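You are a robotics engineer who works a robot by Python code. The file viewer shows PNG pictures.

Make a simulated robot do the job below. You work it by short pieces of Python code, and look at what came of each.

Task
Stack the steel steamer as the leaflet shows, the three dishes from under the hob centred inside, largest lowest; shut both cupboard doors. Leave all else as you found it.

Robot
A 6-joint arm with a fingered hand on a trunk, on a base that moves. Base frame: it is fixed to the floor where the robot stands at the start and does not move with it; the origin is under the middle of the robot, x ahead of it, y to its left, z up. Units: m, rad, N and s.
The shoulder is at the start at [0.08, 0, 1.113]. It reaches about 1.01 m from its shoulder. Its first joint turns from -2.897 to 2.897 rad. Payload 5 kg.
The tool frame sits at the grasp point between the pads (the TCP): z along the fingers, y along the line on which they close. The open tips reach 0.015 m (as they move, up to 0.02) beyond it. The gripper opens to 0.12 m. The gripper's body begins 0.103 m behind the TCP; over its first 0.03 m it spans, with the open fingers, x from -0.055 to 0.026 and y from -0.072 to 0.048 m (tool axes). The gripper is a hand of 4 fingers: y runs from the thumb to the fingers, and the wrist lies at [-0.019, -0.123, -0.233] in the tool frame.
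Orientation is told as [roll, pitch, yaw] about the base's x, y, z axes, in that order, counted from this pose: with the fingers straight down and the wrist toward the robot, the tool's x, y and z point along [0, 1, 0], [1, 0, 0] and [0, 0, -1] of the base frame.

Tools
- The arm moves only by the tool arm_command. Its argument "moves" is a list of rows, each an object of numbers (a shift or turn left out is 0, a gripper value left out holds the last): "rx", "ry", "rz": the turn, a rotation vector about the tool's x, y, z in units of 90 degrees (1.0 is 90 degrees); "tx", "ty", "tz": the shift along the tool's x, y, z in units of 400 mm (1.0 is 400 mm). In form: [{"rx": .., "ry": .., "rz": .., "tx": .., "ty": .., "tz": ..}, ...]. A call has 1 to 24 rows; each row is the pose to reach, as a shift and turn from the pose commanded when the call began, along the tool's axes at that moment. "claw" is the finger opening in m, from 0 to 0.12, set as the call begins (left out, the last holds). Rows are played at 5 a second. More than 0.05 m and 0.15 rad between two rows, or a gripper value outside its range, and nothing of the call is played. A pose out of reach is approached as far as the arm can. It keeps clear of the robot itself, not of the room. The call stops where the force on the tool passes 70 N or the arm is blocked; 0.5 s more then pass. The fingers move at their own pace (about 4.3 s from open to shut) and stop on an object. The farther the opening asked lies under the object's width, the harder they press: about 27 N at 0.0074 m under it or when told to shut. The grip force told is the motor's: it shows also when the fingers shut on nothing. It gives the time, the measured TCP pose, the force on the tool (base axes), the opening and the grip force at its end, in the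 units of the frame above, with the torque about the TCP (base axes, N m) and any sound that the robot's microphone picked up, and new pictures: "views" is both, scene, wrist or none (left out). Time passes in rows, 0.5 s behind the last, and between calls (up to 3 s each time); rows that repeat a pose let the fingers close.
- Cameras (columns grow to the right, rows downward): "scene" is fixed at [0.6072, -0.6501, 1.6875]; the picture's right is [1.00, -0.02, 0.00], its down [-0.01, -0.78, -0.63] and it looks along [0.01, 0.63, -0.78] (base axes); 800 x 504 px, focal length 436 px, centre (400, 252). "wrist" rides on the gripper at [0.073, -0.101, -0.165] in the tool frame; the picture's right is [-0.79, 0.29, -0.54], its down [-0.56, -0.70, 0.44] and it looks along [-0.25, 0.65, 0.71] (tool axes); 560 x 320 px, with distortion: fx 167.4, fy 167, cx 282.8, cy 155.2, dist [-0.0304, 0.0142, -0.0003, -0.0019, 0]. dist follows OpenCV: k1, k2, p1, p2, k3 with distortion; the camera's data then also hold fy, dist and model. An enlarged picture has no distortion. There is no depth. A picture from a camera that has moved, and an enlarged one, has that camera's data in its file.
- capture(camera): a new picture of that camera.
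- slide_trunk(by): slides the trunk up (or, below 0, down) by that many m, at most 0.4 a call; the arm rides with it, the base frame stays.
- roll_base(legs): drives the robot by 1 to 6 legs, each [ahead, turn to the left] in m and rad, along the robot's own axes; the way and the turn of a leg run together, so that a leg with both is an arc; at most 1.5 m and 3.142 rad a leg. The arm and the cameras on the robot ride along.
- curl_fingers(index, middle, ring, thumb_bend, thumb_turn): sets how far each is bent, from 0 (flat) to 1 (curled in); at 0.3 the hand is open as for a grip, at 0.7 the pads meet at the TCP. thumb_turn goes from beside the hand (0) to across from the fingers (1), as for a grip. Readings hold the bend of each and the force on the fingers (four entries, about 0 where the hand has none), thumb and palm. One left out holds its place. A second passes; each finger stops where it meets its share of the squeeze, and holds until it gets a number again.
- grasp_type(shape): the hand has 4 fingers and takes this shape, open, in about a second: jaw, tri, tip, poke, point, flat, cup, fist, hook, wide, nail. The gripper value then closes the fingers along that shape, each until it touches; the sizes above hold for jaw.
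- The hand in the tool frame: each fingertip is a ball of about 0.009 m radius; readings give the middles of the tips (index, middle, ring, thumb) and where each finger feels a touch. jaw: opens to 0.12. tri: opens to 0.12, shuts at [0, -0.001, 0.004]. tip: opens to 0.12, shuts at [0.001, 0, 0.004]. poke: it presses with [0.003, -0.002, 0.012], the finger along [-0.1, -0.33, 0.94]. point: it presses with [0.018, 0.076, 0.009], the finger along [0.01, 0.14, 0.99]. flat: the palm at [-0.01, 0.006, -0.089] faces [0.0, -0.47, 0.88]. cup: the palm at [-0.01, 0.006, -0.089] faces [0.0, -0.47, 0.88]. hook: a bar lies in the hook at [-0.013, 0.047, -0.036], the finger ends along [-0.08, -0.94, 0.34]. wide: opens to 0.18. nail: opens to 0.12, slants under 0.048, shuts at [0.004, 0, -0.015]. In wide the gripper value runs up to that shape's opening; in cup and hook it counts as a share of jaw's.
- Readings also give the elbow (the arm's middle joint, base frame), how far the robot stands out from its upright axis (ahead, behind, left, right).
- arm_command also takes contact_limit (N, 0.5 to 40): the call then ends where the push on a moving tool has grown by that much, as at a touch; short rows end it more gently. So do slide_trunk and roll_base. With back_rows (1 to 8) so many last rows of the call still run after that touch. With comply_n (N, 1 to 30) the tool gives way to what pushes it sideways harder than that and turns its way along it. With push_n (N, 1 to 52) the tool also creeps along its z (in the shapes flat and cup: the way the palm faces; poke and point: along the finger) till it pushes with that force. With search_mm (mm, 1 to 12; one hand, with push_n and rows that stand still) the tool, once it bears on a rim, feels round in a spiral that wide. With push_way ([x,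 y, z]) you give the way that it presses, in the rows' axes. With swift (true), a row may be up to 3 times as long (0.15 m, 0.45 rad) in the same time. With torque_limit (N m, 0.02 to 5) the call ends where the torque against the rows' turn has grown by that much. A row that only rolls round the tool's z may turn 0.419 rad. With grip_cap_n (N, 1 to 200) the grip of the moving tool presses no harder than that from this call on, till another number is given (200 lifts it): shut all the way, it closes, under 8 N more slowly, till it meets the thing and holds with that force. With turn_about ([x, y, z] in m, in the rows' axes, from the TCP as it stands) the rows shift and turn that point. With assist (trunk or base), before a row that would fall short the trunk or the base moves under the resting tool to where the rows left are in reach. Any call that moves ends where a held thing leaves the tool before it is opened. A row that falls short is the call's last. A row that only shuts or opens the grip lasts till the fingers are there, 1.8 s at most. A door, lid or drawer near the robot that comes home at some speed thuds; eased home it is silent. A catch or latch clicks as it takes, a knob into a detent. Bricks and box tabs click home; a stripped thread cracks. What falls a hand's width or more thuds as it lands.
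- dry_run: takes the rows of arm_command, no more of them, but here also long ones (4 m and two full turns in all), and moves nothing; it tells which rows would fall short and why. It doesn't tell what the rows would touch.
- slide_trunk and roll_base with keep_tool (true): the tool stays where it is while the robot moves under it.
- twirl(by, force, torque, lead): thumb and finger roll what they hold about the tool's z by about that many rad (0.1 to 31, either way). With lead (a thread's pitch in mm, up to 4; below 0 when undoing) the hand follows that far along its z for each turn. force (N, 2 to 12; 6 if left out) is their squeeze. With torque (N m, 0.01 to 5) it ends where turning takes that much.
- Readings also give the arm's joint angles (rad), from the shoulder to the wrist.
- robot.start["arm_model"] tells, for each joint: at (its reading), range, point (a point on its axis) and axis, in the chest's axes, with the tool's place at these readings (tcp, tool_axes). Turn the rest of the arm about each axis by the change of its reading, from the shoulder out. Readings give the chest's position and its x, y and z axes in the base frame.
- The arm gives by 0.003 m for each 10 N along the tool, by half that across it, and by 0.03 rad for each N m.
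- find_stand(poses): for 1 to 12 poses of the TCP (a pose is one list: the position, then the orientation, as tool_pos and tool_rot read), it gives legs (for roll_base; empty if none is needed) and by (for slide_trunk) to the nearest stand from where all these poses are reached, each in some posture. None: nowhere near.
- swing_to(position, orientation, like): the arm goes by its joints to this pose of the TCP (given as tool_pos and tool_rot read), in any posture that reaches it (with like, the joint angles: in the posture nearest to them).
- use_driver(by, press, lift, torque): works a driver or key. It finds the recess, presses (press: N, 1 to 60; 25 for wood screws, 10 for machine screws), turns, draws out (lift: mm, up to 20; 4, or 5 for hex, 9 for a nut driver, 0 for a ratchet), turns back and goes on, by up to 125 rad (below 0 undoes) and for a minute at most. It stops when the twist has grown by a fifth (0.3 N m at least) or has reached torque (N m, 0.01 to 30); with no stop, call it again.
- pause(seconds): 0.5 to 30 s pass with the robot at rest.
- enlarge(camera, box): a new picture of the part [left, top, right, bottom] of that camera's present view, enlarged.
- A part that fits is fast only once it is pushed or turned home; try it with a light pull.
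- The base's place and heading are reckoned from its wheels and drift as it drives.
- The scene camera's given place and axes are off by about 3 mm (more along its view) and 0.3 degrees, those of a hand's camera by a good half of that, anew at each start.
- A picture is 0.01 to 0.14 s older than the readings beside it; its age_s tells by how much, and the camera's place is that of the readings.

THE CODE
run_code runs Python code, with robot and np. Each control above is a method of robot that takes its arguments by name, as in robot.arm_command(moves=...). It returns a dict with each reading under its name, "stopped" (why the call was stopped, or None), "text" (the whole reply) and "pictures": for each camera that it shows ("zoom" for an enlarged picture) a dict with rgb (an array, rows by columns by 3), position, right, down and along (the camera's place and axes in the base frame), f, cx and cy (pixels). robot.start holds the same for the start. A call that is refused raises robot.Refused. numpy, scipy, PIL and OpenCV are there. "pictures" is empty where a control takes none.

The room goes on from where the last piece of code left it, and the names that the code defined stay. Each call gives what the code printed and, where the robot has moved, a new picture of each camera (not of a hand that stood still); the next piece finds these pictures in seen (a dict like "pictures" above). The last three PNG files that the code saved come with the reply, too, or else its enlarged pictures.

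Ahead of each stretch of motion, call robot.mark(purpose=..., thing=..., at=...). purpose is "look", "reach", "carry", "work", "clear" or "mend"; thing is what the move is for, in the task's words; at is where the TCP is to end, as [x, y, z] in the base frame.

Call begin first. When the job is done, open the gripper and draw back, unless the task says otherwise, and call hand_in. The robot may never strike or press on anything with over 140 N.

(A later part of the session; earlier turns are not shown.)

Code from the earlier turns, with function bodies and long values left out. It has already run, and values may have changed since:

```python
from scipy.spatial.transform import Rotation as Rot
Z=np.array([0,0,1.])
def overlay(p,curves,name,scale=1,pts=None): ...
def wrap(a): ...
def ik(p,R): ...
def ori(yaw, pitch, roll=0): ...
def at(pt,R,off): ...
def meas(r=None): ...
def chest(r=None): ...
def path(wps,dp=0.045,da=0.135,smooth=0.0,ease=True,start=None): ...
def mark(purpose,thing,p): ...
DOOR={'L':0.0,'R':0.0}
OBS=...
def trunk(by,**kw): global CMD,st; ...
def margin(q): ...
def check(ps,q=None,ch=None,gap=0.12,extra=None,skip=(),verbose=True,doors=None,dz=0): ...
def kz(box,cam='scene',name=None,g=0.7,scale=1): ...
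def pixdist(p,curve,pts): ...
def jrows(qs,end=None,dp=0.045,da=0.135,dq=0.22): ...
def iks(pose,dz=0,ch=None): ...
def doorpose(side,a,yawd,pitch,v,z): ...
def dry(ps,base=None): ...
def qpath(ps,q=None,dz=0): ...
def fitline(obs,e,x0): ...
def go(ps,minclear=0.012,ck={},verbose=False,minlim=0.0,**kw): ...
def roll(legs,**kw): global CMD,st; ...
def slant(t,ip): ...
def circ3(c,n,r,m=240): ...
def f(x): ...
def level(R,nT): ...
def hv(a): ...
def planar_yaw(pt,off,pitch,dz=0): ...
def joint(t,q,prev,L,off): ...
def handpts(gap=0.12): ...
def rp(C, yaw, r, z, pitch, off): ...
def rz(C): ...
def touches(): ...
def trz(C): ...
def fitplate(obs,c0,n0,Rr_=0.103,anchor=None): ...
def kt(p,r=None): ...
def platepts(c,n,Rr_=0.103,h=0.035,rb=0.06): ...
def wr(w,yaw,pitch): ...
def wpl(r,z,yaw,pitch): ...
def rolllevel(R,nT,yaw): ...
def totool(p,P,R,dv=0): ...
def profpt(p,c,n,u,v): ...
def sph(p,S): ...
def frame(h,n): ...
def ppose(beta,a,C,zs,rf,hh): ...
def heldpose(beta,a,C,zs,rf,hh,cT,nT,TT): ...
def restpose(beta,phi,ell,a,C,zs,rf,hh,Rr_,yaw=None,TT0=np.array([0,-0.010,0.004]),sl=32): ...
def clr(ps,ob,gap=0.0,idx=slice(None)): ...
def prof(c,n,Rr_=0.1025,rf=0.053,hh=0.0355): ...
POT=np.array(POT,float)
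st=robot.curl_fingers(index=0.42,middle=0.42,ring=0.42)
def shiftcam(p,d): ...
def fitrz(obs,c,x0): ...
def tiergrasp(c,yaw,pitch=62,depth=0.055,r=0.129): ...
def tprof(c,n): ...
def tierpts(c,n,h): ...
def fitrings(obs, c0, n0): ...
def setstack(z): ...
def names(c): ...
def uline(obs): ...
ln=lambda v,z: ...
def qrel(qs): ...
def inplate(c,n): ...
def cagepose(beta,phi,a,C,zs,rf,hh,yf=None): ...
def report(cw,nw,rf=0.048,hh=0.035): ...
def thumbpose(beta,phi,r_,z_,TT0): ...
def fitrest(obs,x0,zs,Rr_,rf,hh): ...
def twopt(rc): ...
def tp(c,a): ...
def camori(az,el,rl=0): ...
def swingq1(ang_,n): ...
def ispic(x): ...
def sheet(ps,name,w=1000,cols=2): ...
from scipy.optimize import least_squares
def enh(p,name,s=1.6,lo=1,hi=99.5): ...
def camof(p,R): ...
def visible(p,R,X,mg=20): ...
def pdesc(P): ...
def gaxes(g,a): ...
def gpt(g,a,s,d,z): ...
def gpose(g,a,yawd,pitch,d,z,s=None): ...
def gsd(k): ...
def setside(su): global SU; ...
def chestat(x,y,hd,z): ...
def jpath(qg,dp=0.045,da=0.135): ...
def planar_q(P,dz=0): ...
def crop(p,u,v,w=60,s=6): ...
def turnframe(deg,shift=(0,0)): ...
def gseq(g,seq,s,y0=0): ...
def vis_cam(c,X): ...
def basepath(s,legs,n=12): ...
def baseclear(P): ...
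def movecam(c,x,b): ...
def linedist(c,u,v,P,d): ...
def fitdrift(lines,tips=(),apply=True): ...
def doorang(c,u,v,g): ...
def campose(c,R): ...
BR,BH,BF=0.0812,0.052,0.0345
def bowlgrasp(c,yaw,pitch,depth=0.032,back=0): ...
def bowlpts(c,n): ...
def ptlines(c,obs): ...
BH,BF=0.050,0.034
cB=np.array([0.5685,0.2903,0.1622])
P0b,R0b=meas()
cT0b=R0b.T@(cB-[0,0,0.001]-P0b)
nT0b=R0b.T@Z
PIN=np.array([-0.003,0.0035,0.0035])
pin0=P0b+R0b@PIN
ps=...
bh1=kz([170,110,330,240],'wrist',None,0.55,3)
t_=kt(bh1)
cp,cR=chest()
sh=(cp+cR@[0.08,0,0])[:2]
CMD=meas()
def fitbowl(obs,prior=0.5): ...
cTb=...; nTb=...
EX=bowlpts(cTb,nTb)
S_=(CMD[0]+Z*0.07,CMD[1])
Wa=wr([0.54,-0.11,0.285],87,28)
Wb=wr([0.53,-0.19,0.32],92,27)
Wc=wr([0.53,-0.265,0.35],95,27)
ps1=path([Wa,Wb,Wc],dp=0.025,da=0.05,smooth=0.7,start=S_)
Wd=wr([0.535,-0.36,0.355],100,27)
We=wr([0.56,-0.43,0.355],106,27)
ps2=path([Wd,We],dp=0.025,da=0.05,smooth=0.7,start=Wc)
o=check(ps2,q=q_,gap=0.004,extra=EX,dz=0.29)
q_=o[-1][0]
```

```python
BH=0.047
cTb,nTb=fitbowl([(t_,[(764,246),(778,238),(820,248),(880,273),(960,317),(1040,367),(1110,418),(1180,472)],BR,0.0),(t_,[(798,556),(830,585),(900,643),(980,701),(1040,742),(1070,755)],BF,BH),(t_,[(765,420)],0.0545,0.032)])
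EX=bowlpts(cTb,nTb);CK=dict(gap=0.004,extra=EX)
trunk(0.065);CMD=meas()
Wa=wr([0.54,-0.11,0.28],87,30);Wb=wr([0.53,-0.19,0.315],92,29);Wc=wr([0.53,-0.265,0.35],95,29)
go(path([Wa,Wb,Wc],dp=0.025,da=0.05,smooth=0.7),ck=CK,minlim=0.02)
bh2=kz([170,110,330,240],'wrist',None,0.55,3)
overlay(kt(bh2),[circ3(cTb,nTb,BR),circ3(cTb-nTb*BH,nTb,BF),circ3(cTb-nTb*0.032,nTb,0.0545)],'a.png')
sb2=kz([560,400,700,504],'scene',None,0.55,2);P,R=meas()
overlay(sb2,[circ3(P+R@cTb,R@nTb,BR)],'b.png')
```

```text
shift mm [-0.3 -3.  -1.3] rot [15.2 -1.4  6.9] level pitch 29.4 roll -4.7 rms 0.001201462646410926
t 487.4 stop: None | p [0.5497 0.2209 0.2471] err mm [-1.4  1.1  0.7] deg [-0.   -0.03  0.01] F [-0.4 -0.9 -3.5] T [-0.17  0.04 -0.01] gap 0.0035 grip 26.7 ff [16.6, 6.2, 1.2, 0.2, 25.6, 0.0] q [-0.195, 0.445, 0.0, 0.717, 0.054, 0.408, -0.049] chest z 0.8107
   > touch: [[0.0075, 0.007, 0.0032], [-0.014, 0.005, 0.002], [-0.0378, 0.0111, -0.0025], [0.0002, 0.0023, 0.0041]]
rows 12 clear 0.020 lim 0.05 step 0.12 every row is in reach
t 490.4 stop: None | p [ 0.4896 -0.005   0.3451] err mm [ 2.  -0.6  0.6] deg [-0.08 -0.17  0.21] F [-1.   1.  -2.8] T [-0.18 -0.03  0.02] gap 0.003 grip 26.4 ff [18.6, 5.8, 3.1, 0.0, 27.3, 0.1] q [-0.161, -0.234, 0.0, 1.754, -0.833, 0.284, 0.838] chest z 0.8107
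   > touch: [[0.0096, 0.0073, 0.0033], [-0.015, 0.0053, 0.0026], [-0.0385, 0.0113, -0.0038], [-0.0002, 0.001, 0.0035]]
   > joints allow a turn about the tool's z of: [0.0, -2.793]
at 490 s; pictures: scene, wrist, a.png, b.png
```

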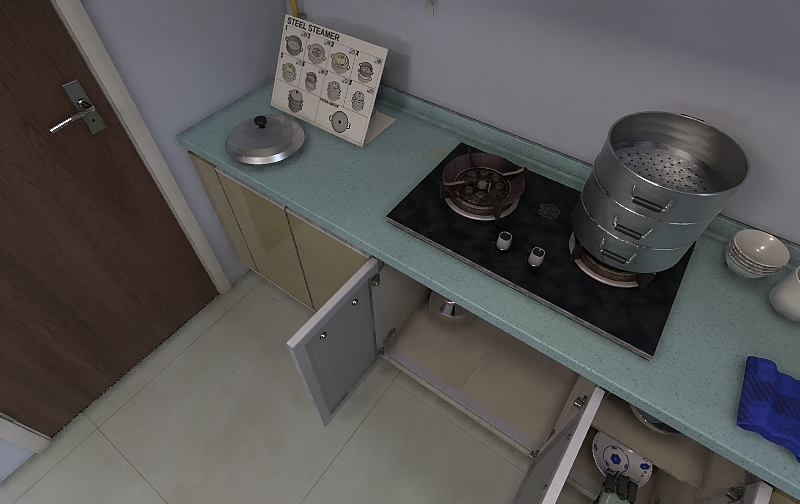

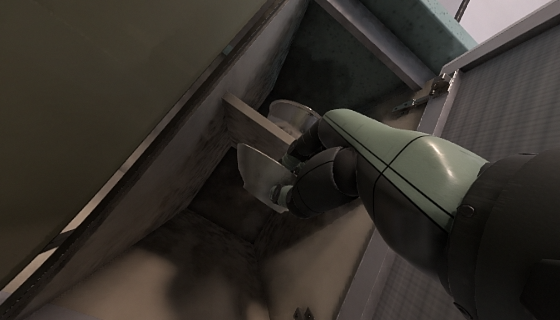

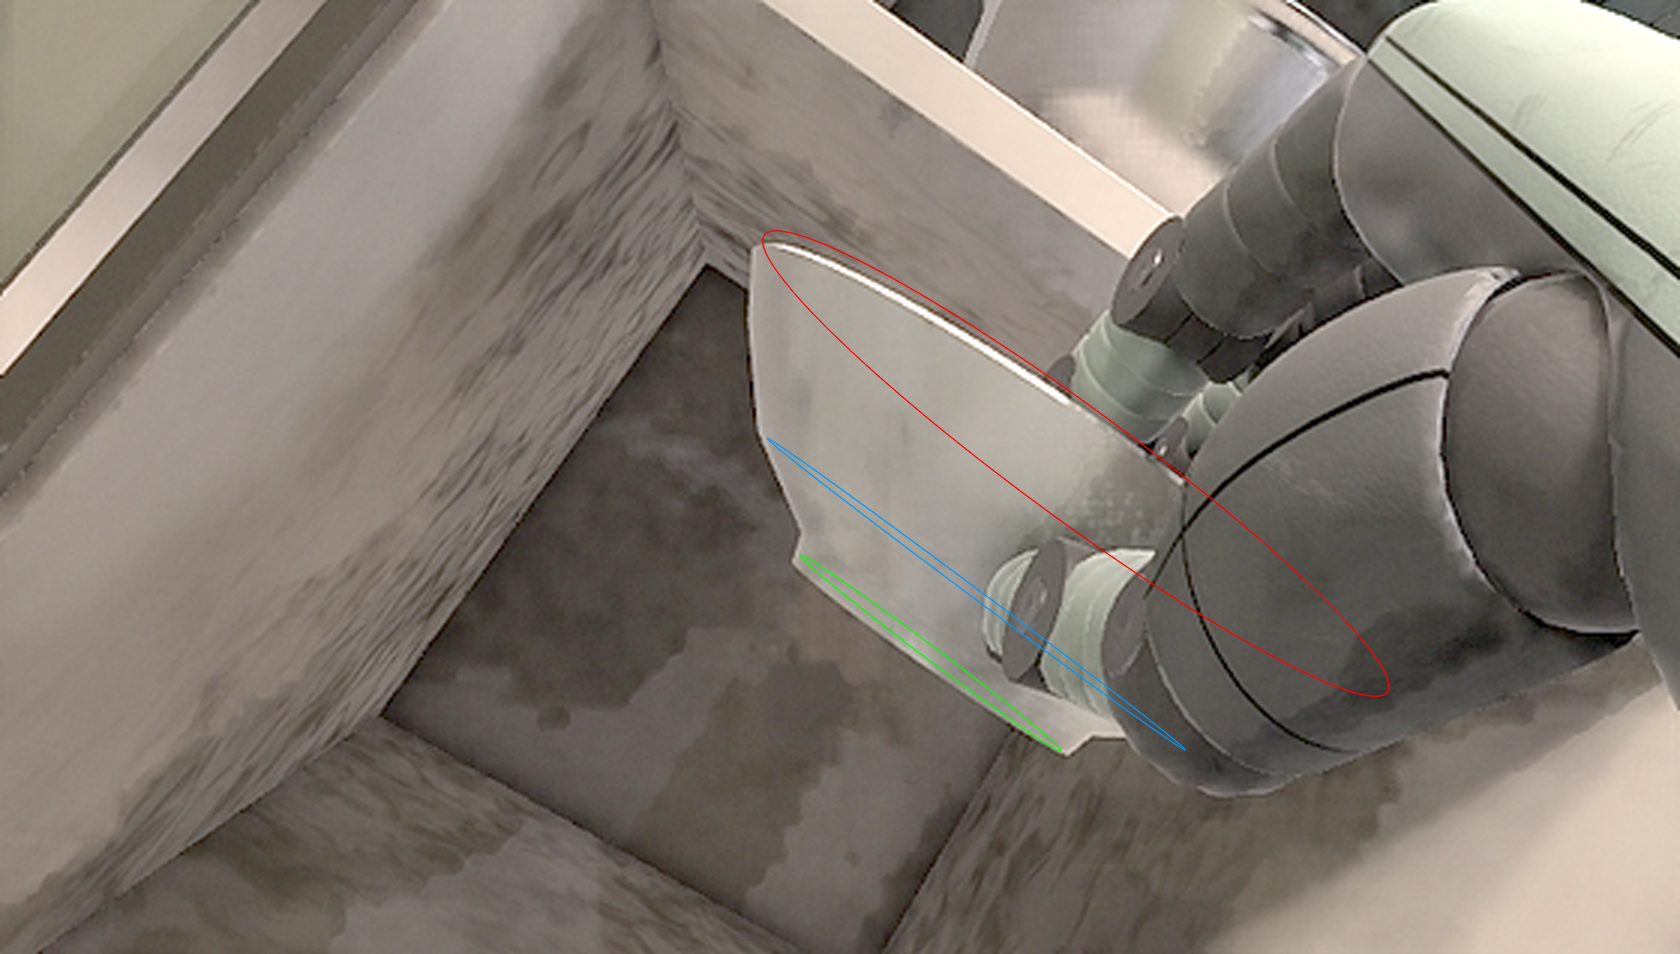

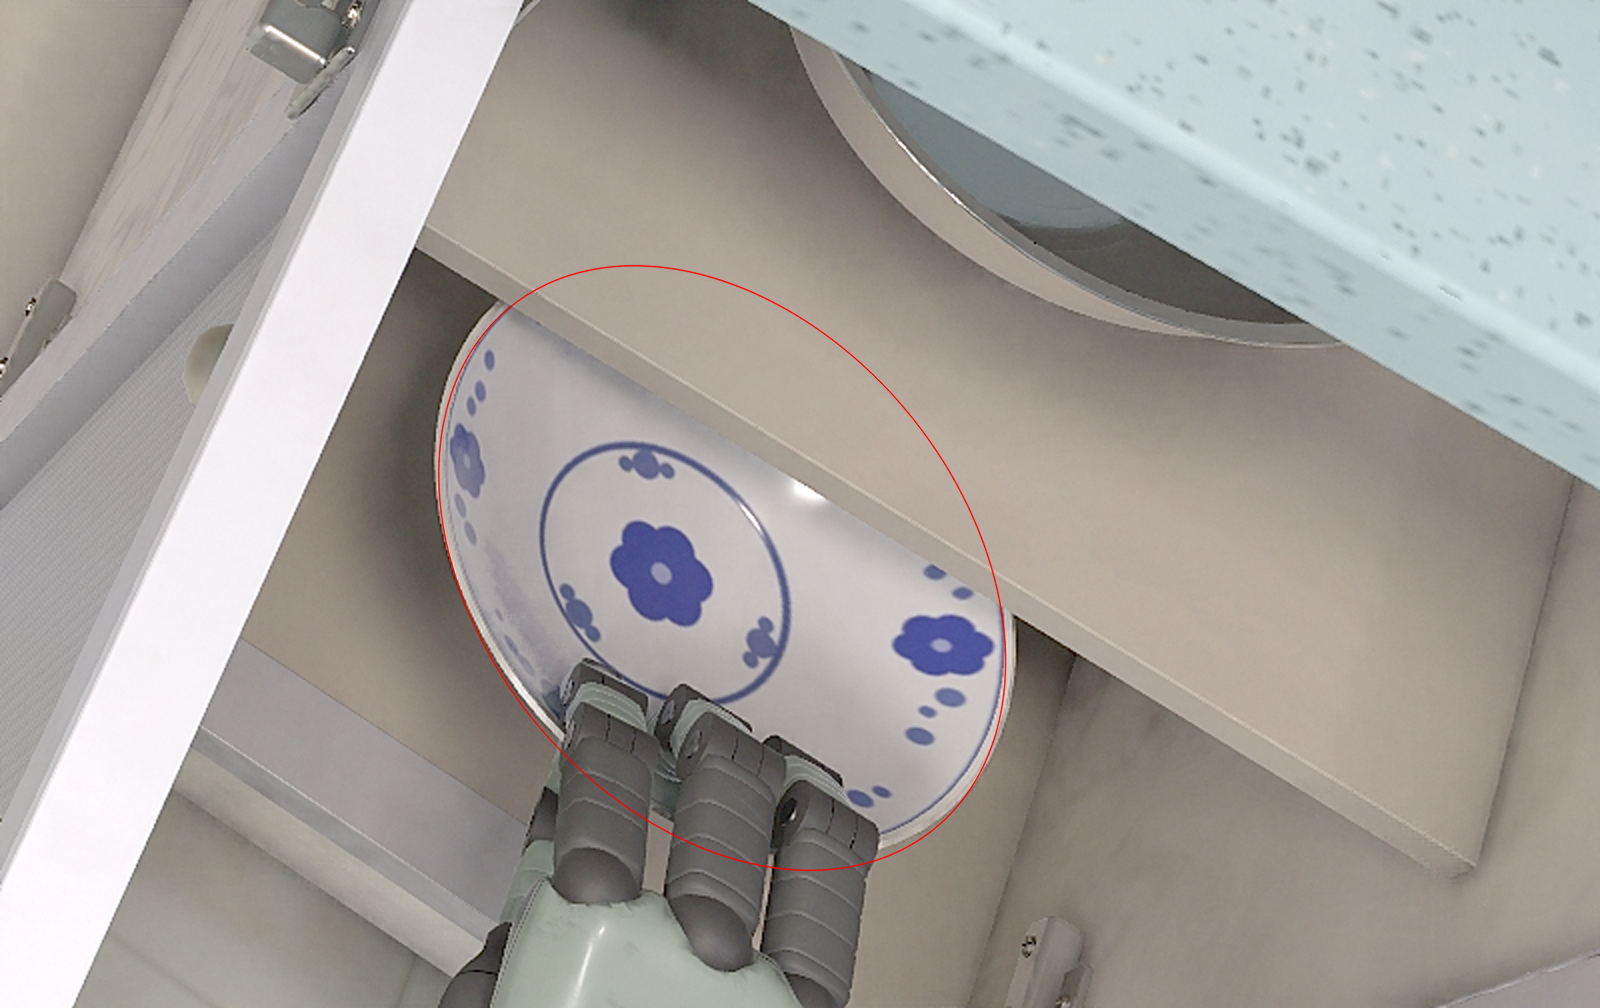

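```python
BR=0.083;EX=bowlpts(cTb,nTb);CK=dict(gap=0.004,extra=EX)
trunk(1.037-st['chest position'][2],keep_tool=True)
CMD=meas()
assert st['gripper_force']>15 and st['finger_gap']>0.001
Wd=wr([0.535,-0.36,0.356],100,29);We=wr([0.56,-0.432,0.356],106,29)
go(path([Wd,We],dp=0.03,da=0.05,smooth=0.7),ck=CK,minlim=0.005)
CMD=meas()
o=[check([(CMD[0]+Z*d_,CMD[1])],dz=d_,**CK)[0] for d_ in(0.1,0.2,0.3,0.35,0.4,0.45)]
sb2=kz([520,400,680,504],'scene',None,0.55,2);P,R=meas()
overlay(sb2,[circ3(P+R@cTb,R@nTb,BR)],'b.png')
bh2=kz([170,110,330,240],'wrist',None,0.55,3)
overlay(kt(bh2),[circ3(cTb,nTb,BR),circ3(cTb-nTb*BH,nTb,BF),circ3(cTb-nTb*0.032,nTb,0.0545)],'a.png')
```

```text
t 494.3 stop: None | p [ 0.4897 -0.0048  0.3446] err mm [ 2.  -0.5  0.1] deg [-0.23  0.2   0.11] F [ 0.1  0.4 -2.3] T [-0.16 -0.01 -0.03] gap 0.0029 grip 27.2 ff [16.6, 5.1, 2.1, 0.0, 25.3, 0.1] q [-0.161, 0.155, 0.0, 0.508, -0.237, 1.058, 0.15] chest z 1.0389
   > touch: [[0.0082, 0.006, 0.0036], [-0.0132, 0.0049, 0.0016], [-0.0369, 0.0119, -0.0029], [0.0004, 0.0007, 0.0053]]
rows 8 clear 0.023 lim 0.02 step 0.13 every row is in reach
t 496.5 stop: None | p [ 0.4684 -0.1845  0.3524] err mm [-0.3 -0.3  1.9] deg [ 0.14 -0.39  0.22] F [ 0.4 -0.8 -2. ] T [-0.13 -0.05 -0.02] gap 0.0033 grip 26.8 ff [17.0, 5.4, 2.2, 0.1, 25.8, 0.0] q [0.229, -0.269, 0.0, 1.002, -0.857, 1.203, 0.529] chest z 1.0388
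   > touch: [[0.01, 0.0058, 0.0015], [-0.0146, 0.0039, 0.0027], [-0.037, 0.0113, -0.0034], [0.0002, -0.0005, 0.0047]]
   > joints allow a turn about the tool's z of: [0.175, -2.094]
0 [ 0.468 -0.185  0.452] [ 0.23 -0.27  1.   -0.86  1.2   0.53] lim 0.01 step 0.00 doorR 0.043 doorRr 0.049
0 [ 0.468 -0.185  0.552] [ 0.23 -0.27  1.   -0.86  1.2   0.53] lim 0.01 step 0.00 doorR 0.043 doorRr 0.049
0 [ 0.468 -0.185  0.652] [ 0.23 -0.27  1.   -0.86  1.2   0.53] lim 0.01 step 0.00 doorR 0.043 doorRr 0.049
0 [ 0.468 -0.185  0.702] [ 0.23 -0.27  1.   -0.86  1.2   0.53] lim 0.01 step 0.00 top 0.042 doorR 0.044
0 [ 0.468 -0.185  0.752] [ 0.23 -0.27  1.   -0.86  1.2   0.53] lim 0.01 step 0.00 top 0.021 doorRr 0.061
0 [ 0.468 -0.185  0.802] [ 0.23 -0.27  1.   -0.86  1.2   0.53] lim 0.01 step 0.00 top 0.025 doorRr 0.090
at 496 s; pictures: scene, wrist, b.png, a.png
```

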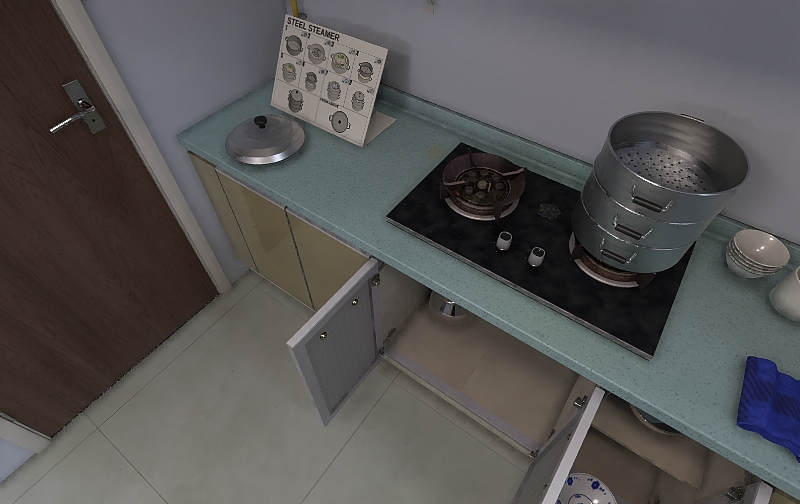

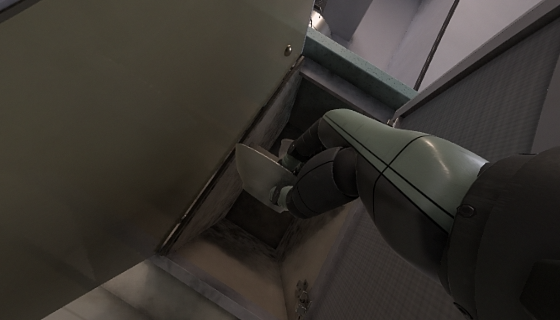

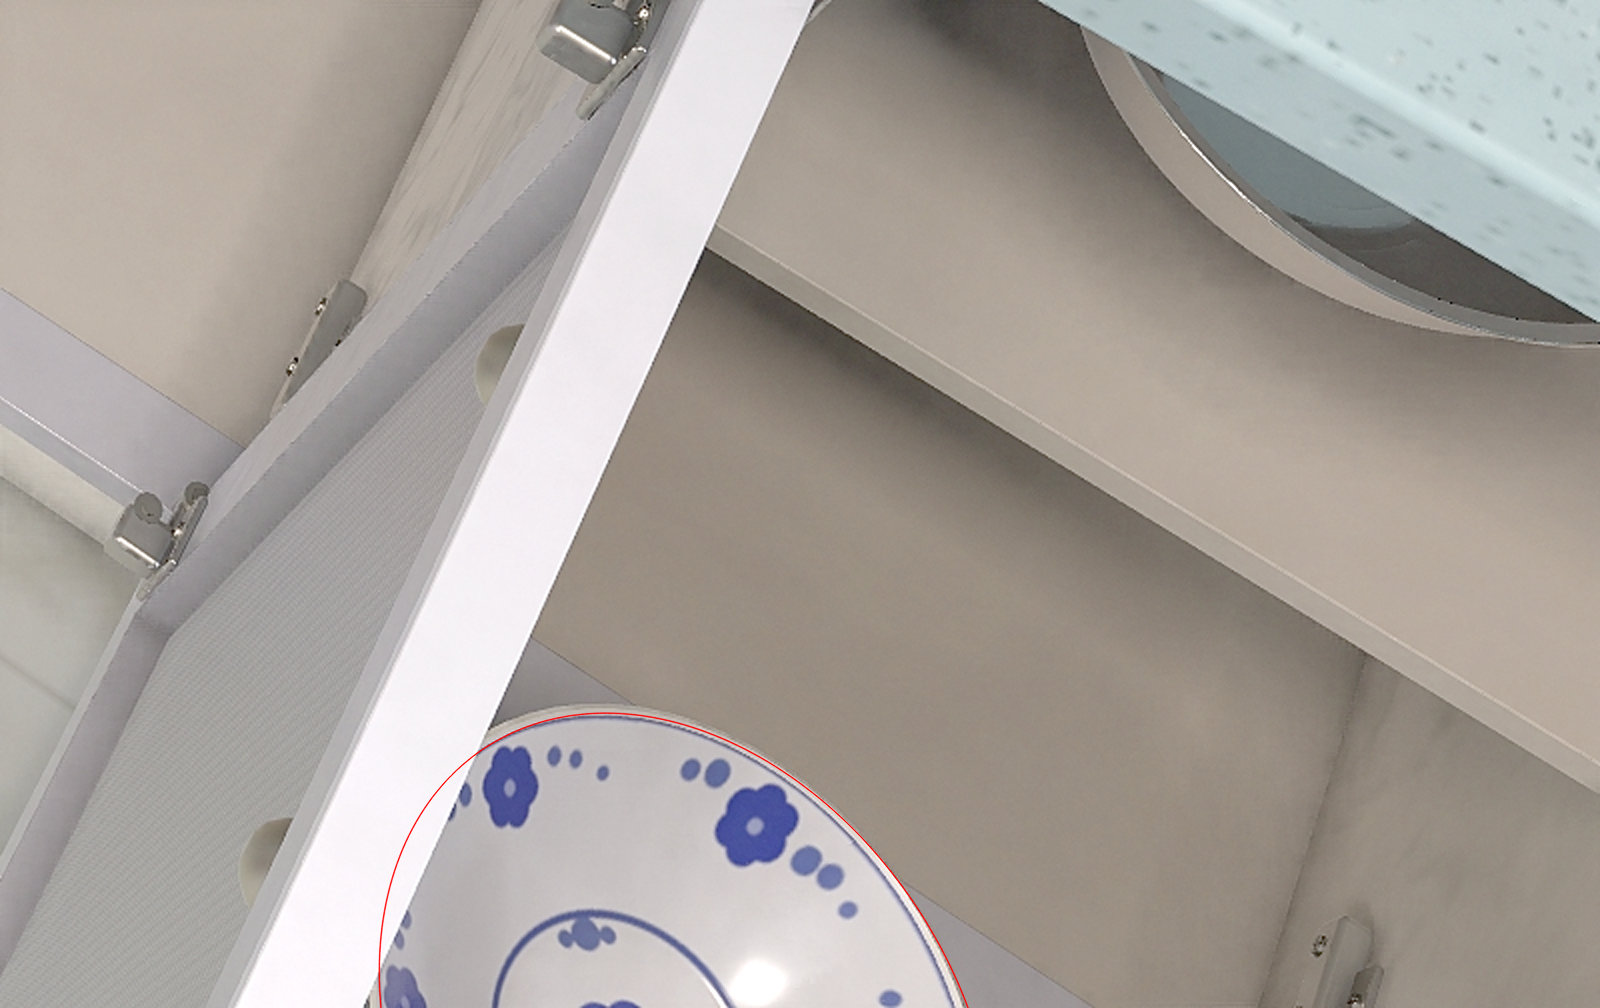

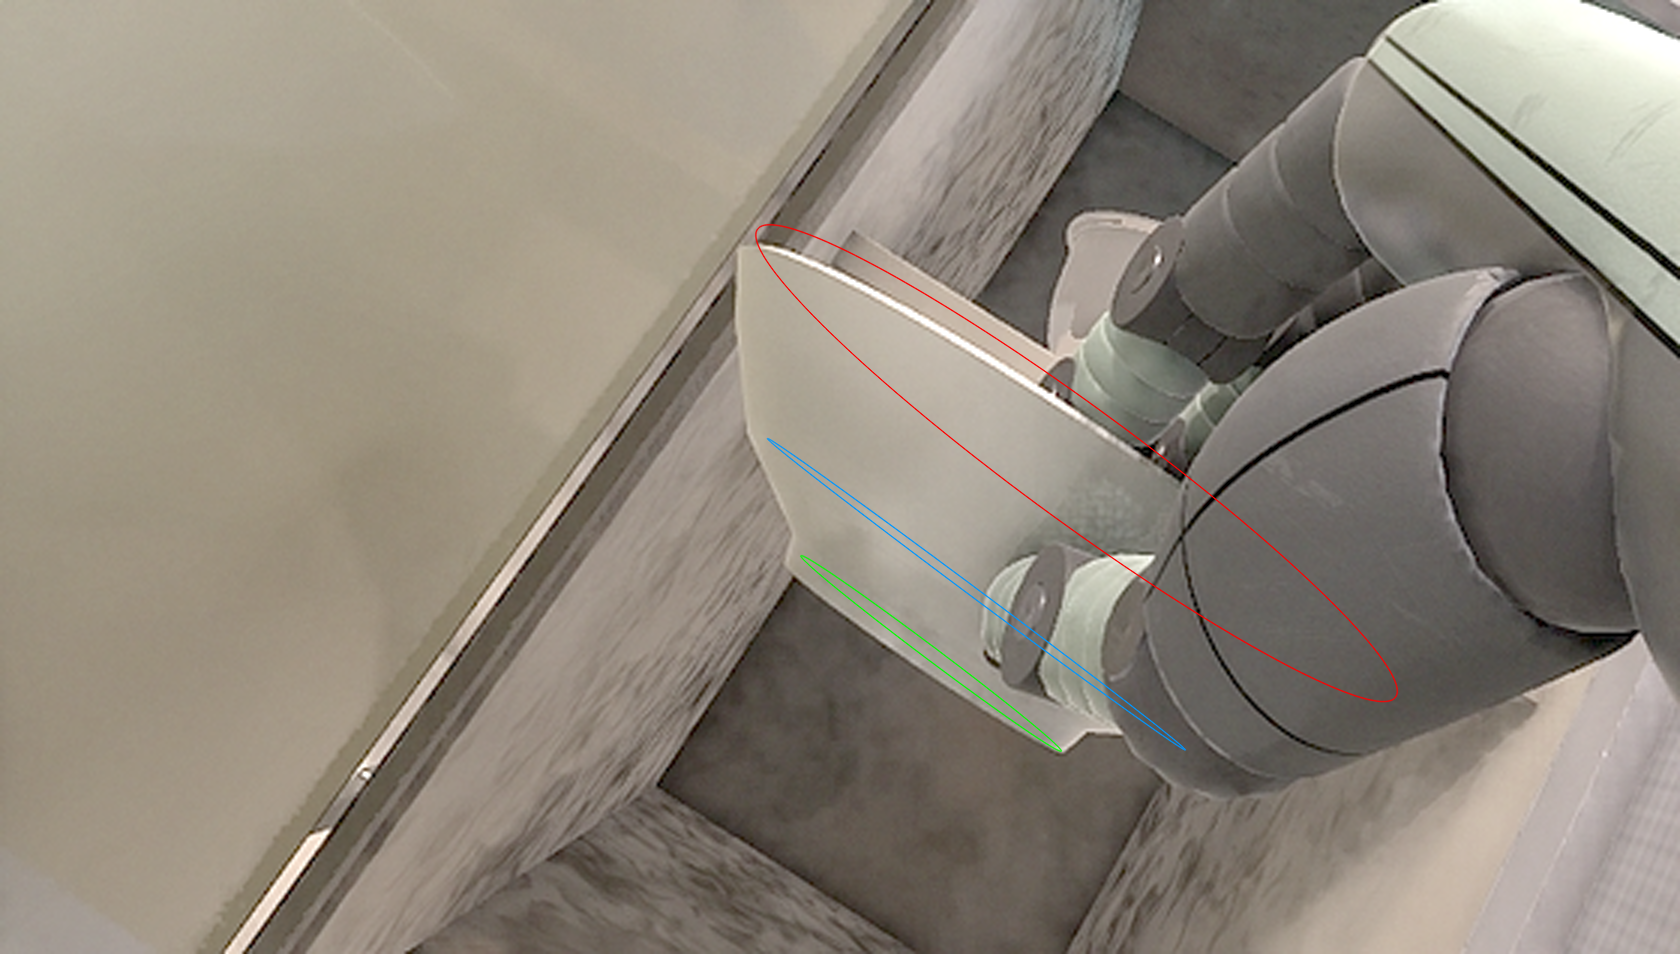

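```python
trunk(0.4);CMD=meas();cp,cR=chest();sh=(cp+cR@[0.08,0,0])[:2]
yawP=planar_yaw(np.r_[POT[:2],1.08],PIN,60);print(yawP,POT)
def qof(P,ref):
    cp,cR=chest();return min(ik(cR.T@(P[0]-cp),cR.T@P[1]),key=lambda s:np.abs(wrap(s-ref))[[0,1,3,4]].sum())
def planarP(P):
    q=qof(P,np.array([-0.4,0.2,0,1.5,0,0,0]));q[4]=0;q[6]=0;return qrel([q])[0]
HOV=at(np.r_[POT[:2],1.205]-hv(yawP)*0.05,ori(yawP,44),PIN)
WPS=[wr([0.60,-0.443,0.775],111,30),wr([0.622,-0.42,0.815],113,30),wr([0.55,-0.325,0.895],110,30),planarP(wpl(0.275,0.96,yawP-2,30)),planarP(wpl(0.30,1.10,yawP-2,30)),planarP(wpl(0.36,1.215,yawP-1,32)),HOV]
ps=path(WPS,dp=0.035,da=0.06,smooth=0.6)
o=check(ps,**CK);print(len(ps),dry(ps[:24]),dry(ps))
sb3=kz([540,380,760,504],'scene',None,0.55,2);P,R=meas()
overlay(sb3,[circ3(P+R@cTb,R@nTb,BR)],'b.png')
bh3=kz([170,110,330,240],'wrist',None,0.55,3)
overlay(kt(bh3),[circ3(cTb,nTb,BR),circ3(cTb-nTb*BH,nTb,BF),circ3(cTb-nTb*0.032,nTb,0.0545)],'a.png')
```

```text
t 502.2 stop: None | p [ 0.4691 -0.185   0.7507] err mm [ 0.6 -0.5 -1.2] deg [ 0.    0.   -0.11] F [ 0.4 -0.7 -1.3] T [-0.17 -0.01 -0.03] gap 0.003 grip 27.1 ff [16.9, 5.4, 1.8, 0.0, 25.3, 0.0] q [0.229, -0.265, 0.0, 0.997, -0.855, 1.204, 0.525] chest z 1.4383
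   > touch: [[0.0071, 0.0062, 0.0019], [-0.014, 0.0038, 0.0016], [-0.0365, 0.0105, -0.0041], [-0.001, 0.0003, 0.0051]]
107.31543935271178 [0.2103 0.3238]
0 [ 0.476 -0.192  0.756] [ 0.33 -0.28  1.04 -0.99  1.25  0.62] lim 0.00 step 0.14 top 0.029 doorRr 0.056
1 [ 0.49  -0.197  0.776] [ 0.48 -0.29  1.15 -1.18  1.33  0.78] lim -0.01 step 0.19 top 0.035 doorRr 0.057
2 [ 0.495 -0.181  0.805] [ 0.45 -0.31  1.28 -1.21  1.28  0.89] lim -0.03 step 0.13 top 0.022 doorRr 0.071
3 [ 0.485 -0.157  0.827] [ 0.32 -0.32  1.37 -1.14  1.14  0.92] lim -0.04 step 0.14 top 0.025 doorRr 0.076
4 [ 0.47  -0.133  0.846] [ 0.18 -0.33  1.44 -1.07  0.99  0.92] lim -0.05 step 0.15 top 0.016 doorRr 0.086
5 [ 0.456 -0.109  0.866] [ 0.05 -0.32  1.51 -1.01  0.85  0.91] lim -0.04 step 0.14 top 0.025 rail 0.095
6 [ 0.438 -0.087  0.884] [-0.07 -0.31  1.56 -0.95  0.71  0.89] lim -0.03 step 0.14 top 0.043 rail 0.103
7 [ 0.414 -0.07   0.902] [-0.2  -0.31  1.61 -0.84  0.56  0.81] lim -0.03 step 0.15 top 0.060 rail 0.114
8 [ 0.387 -0.057  0.918] [-0.34 -0.29  1.65 -0.66  0.42  0.65] lim -0.01 step 0.17 top 0.076 pot 0.107
9 [ 0.361 -0.043  0.935] [-0.45 -0.27  1.69 -0.4   0.3   0.4 ] lim 0.01 step 0.27 pot 0.080 top 0.093
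10 [ 0.34  -0.031  0.958] [-0.54 -0.25  1.74 -0.09  0.2   0.09] lim 0.03 step 0.31 pot 0.057 top 0.116
11 [ 0.335 -0.023  0.991] [-0.55 -0.24  1.83  0.    0.1   0.  ] lim 0.04 step 0.10 pot 0.049 top 0.149
12 [ 0.333 -0.017  1.025] [-0.55 -0.22  1.92 -0.16 -0.    0.16] lim 0.06 step 0.16 pot 0.043 top 0.183
13 [ 0.331 -0.011  1.058] [-0.55 -0.2   2.   -0.   -0.1   0.  ] lim 0.08 step 0.16 pot 0.038 top 0.216
14 [ 0.328 -0.003  1.091] [-0.55 -0.17  2.06 -0.   -0.21  0.  ] lim 0.11 step 0.11 pot 0.029 top 0.249
15 [0.322 0.011 1.122] [-0.56 -0.11  2.11 -0.   -0.32  0.  ] lim 0.17 step 0.11 pot 0.022 top 0.279
16 [0.315 0.026 1.151] [-0.56 -0.04  2.14 -0.   -0.43  0.  ] lim 0.24 step 0.11 pot 0.026 top 0.308
17 [0.307 0.044 1.179] [-0.56  0.04  2.15  0.   -0.53  0.  ] lim 0.32 step 0.10 pot 0.035 hood 0.283
18 [0.296 0.072 1.194] [-0.57  0.14  2.1  -0.   -0.6   0.  ] lim 0.42 step 0.10 pot 0.035 hood 0.264
19 [0.284 0.104 1.197] [-0.57  0.23  2.01 -0.   -0.63  0.  ] lim 0.51 step 0.09 pot 0.022 hood 0.260
20 [0.272 0.136 1.198] [-0.58  0.32  1.91 -0.   -0.65  0.  ] lim 0.60 step 0.10 pot 0.020 hood 0.257
21 [0.261 0.168 1.2  ] [-0.58  0.4   1.8  -0.   -0.66  0.  ] lim 0.68 step 0.11 pot 0.024 hood 0.254
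22 [0.249 0.2   1.201] [-0.58  0.49  1.68 -0.   -0.66  0.  ] lim 0.77 step 0.12 pot 0.036 wall 0.232
23 [0.238 0.232 1.203] [-0.58  0.58  1.55 -0.   -0.65  0.  ] lim 0.86 step 0.13 pot 0.047 wall 0.200
24 [0.228 0.258 1.204] [-0.58  0.65  1.44 -0.   -0.63  0.  ] lim 0.93 step 0.12 pot 0.055 wall 0.175
25 [0.224 0.27  1.205] [-0.58  0.69  1.38  0.   -0.62  0.  ] lim 0.97 step 0.06 pot 0.059 wall 0.162
26 would fall short: row 2, 3, 4, 5, 6, 7, 8, 9, 10, 11, 12, 13, 14, 15, 16, 17, 18, 19, 20, 21, 22, 23, 24 (row 2: the arm would meet the robot's body; short by 0.02 m and 0.052 rad; another posture of the arm reaches the last pose; with assist the robot looks for a place from which the rows are in reach) would fall short: row 2, 3, 4, 5, 6, 7, 8, 9, 10, 11, 12, 13, 14, 15, 16, 17, 18, 19, 20, 21, 22, 23, 24 (row 2: the arm would meet the robot's body; short by 0.02 m and 0.052 rad; another posture of the arm reaches the last pose; with assist the robot looks for a place from which the rows are in reach)
at 502 s; pictures: scene, wrist, b.png, a.png
```

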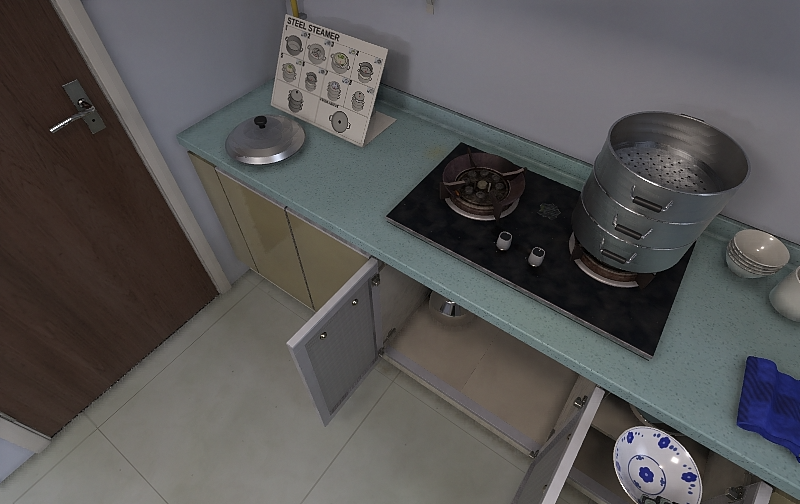

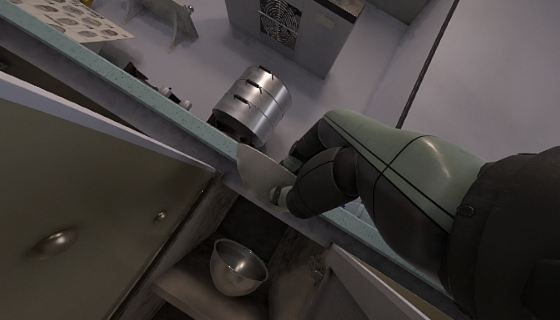

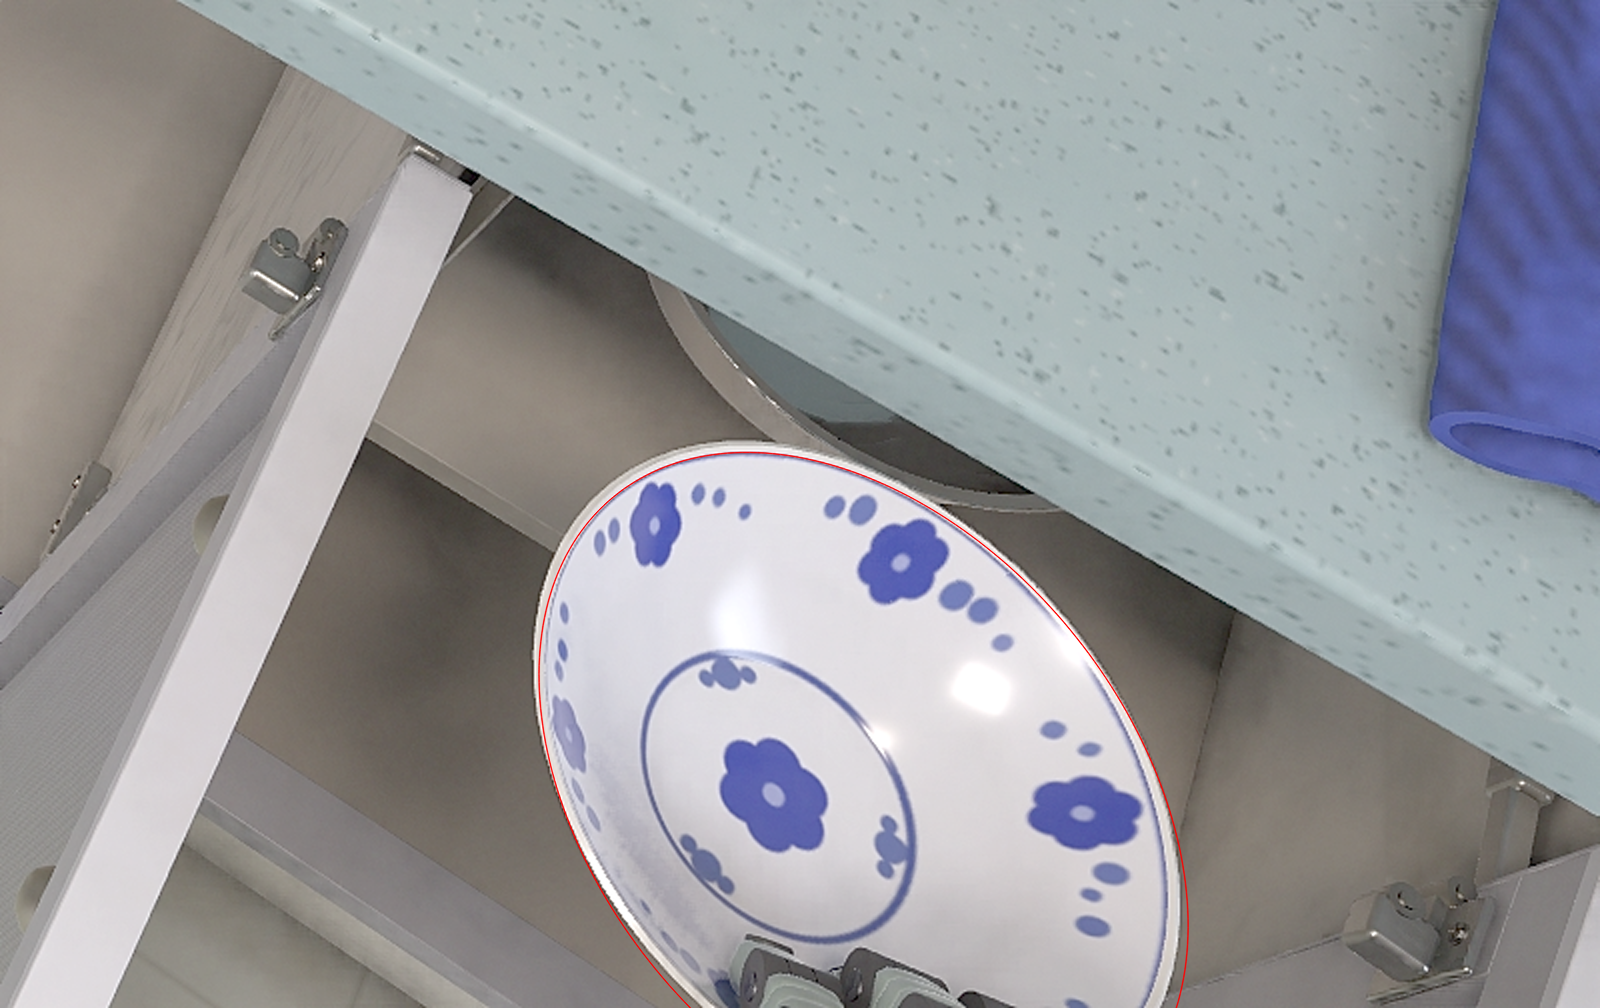

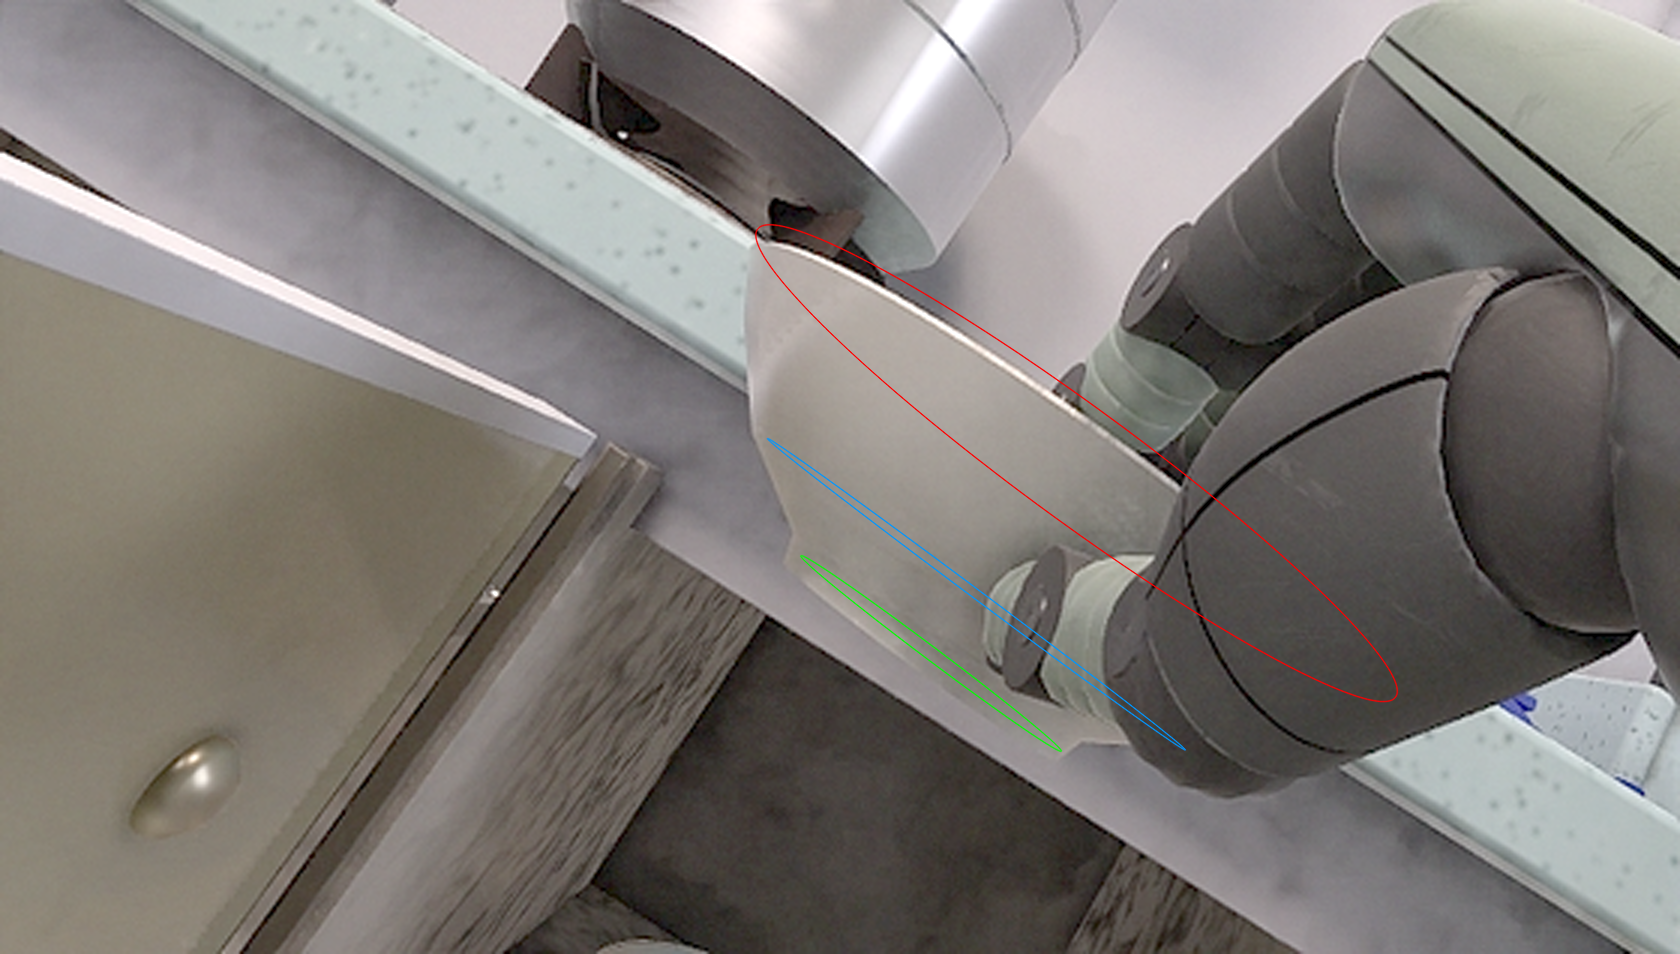

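```python
import inspect
ps_=kz([0,0,800,504],'scene','a.png',0.8)
pw_=kz([0,0,560,320],'wrist','b.png',0.8)
print(list(OBS.keys()),DOOR,POT,PIN,cTb,nTb,sh, yawP)
print(st['text'])
```

```text
['top', 'wall', 'lwall', 'rail', 'cabL', 'cabR', 'doorL', 'doorR', 'pot', 'T2', 'knobs', 'bowls', 'jug', 'hood', 'floor', 'kettle', 'hobbox', 'leaf', 'shelf', 'lid', 'side', 'doorA', 'doorBd', 'doorC', 'doorDd', 'srail', 'sbody', 'table', 'doorRr', 'shelfR'] {'L': 92, 'R': 89, 'A': 0, 'Bd': 0, 'C': 0, 'Dd': 0, 'Rl': 0, 'Rr': 84} [0.2103 0.3238] [-0.003   0.0035  0.0035] [-0.0102  0.0484  0.0438] [-0.0825  0.8679 -0.4899] [ 0.4984 -0.5448] 107.31543935271178
clock: 502.2
tool_pos: [1.1017, -0.5003, 0.7507]
tool_rot: [-0.015, -1.065, 1.204]
contact_force: [-0.1, -0.8, -1.3]
torque: [-0.14, 0.09, -0.03]
finger_gap: 0.003
gripper_force: 27.1
shape: jaw
bend: [0.7, 0.7, 0.66, 0.71, 1.0]
finger forces: [16.9, 5.4, 1.8, 0.0, 25.3, 0.0]
fingertips: [[0.0068, 0.0113, 0.0035], [-0.014, 0.0096, 0.0043], [-0.0352, 0.0168, -0.0011], [0.0006, -0.0059, 0.002]]
touch: [[0.0071, 0.0062, 0.0019], [-0.014, 0.0038, 0.0016], [-0.0365, 0.0105, -0.0041], [-0.001, 0.0003, 0.0051]]
joint angles: [0.229, -0.265, 0.0, 0.997, -0.855, 1.204, 0.525]
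elbow: [0.8425, -0.8304, 1.0347]
trunk travel left (down, up): [-0.718, 0.122]
robot x, y, heading: [0.839, -0.849, 0.628]
stands out: [0.458, 0.296, 0.338, 0.338]
chest position: [0.8393, -0.8493, 1.4383]
chest axes: [[0.8091, 0.5876, -0.0002], [-0.5876, 0.8091, -0.0001], [0.0001, 0.0002, 1.0]]
at 502 s; pictures: a.png, b.png
```

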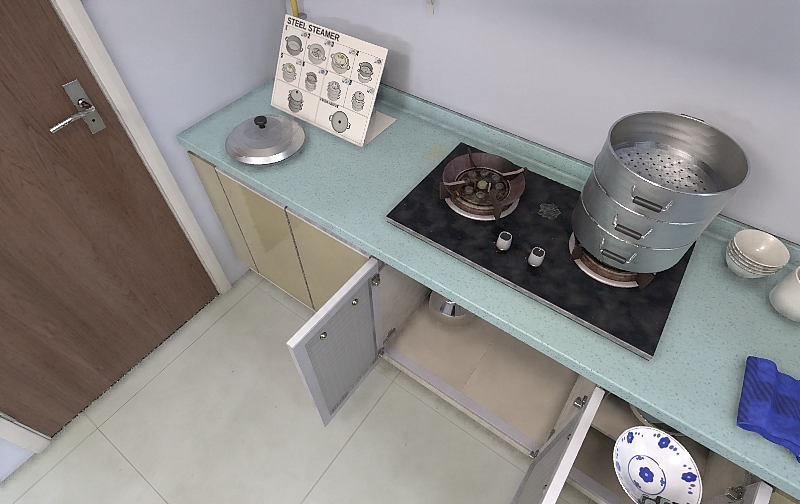

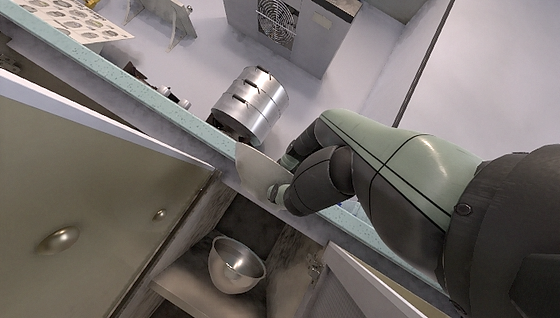

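```python
_=kz([265,10,395,145],'scene','a.png',0.9)
_=kz([560,95,760,290],'scene','b.png',0.9)
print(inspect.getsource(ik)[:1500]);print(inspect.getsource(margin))
```

```text
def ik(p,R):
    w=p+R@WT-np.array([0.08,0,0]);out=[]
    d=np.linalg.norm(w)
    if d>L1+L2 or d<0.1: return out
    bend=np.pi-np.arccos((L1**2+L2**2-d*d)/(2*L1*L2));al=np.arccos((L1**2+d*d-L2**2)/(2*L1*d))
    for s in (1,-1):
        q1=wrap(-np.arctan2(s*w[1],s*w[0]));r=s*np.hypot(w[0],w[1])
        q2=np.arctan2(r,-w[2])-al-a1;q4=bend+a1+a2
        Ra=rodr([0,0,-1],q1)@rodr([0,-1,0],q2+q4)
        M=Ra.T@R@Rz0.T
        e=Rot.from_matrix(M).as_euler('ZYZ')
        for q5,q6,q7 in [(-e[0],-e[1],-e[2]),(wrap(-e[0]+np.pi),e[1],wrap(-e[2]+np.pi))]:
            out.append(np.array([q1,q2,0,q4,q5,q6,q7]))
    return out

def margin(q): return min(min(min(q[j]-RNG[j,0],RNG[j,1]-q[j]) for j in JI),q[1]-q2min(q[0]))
at 502 s; pictures: a.png, b.png
```

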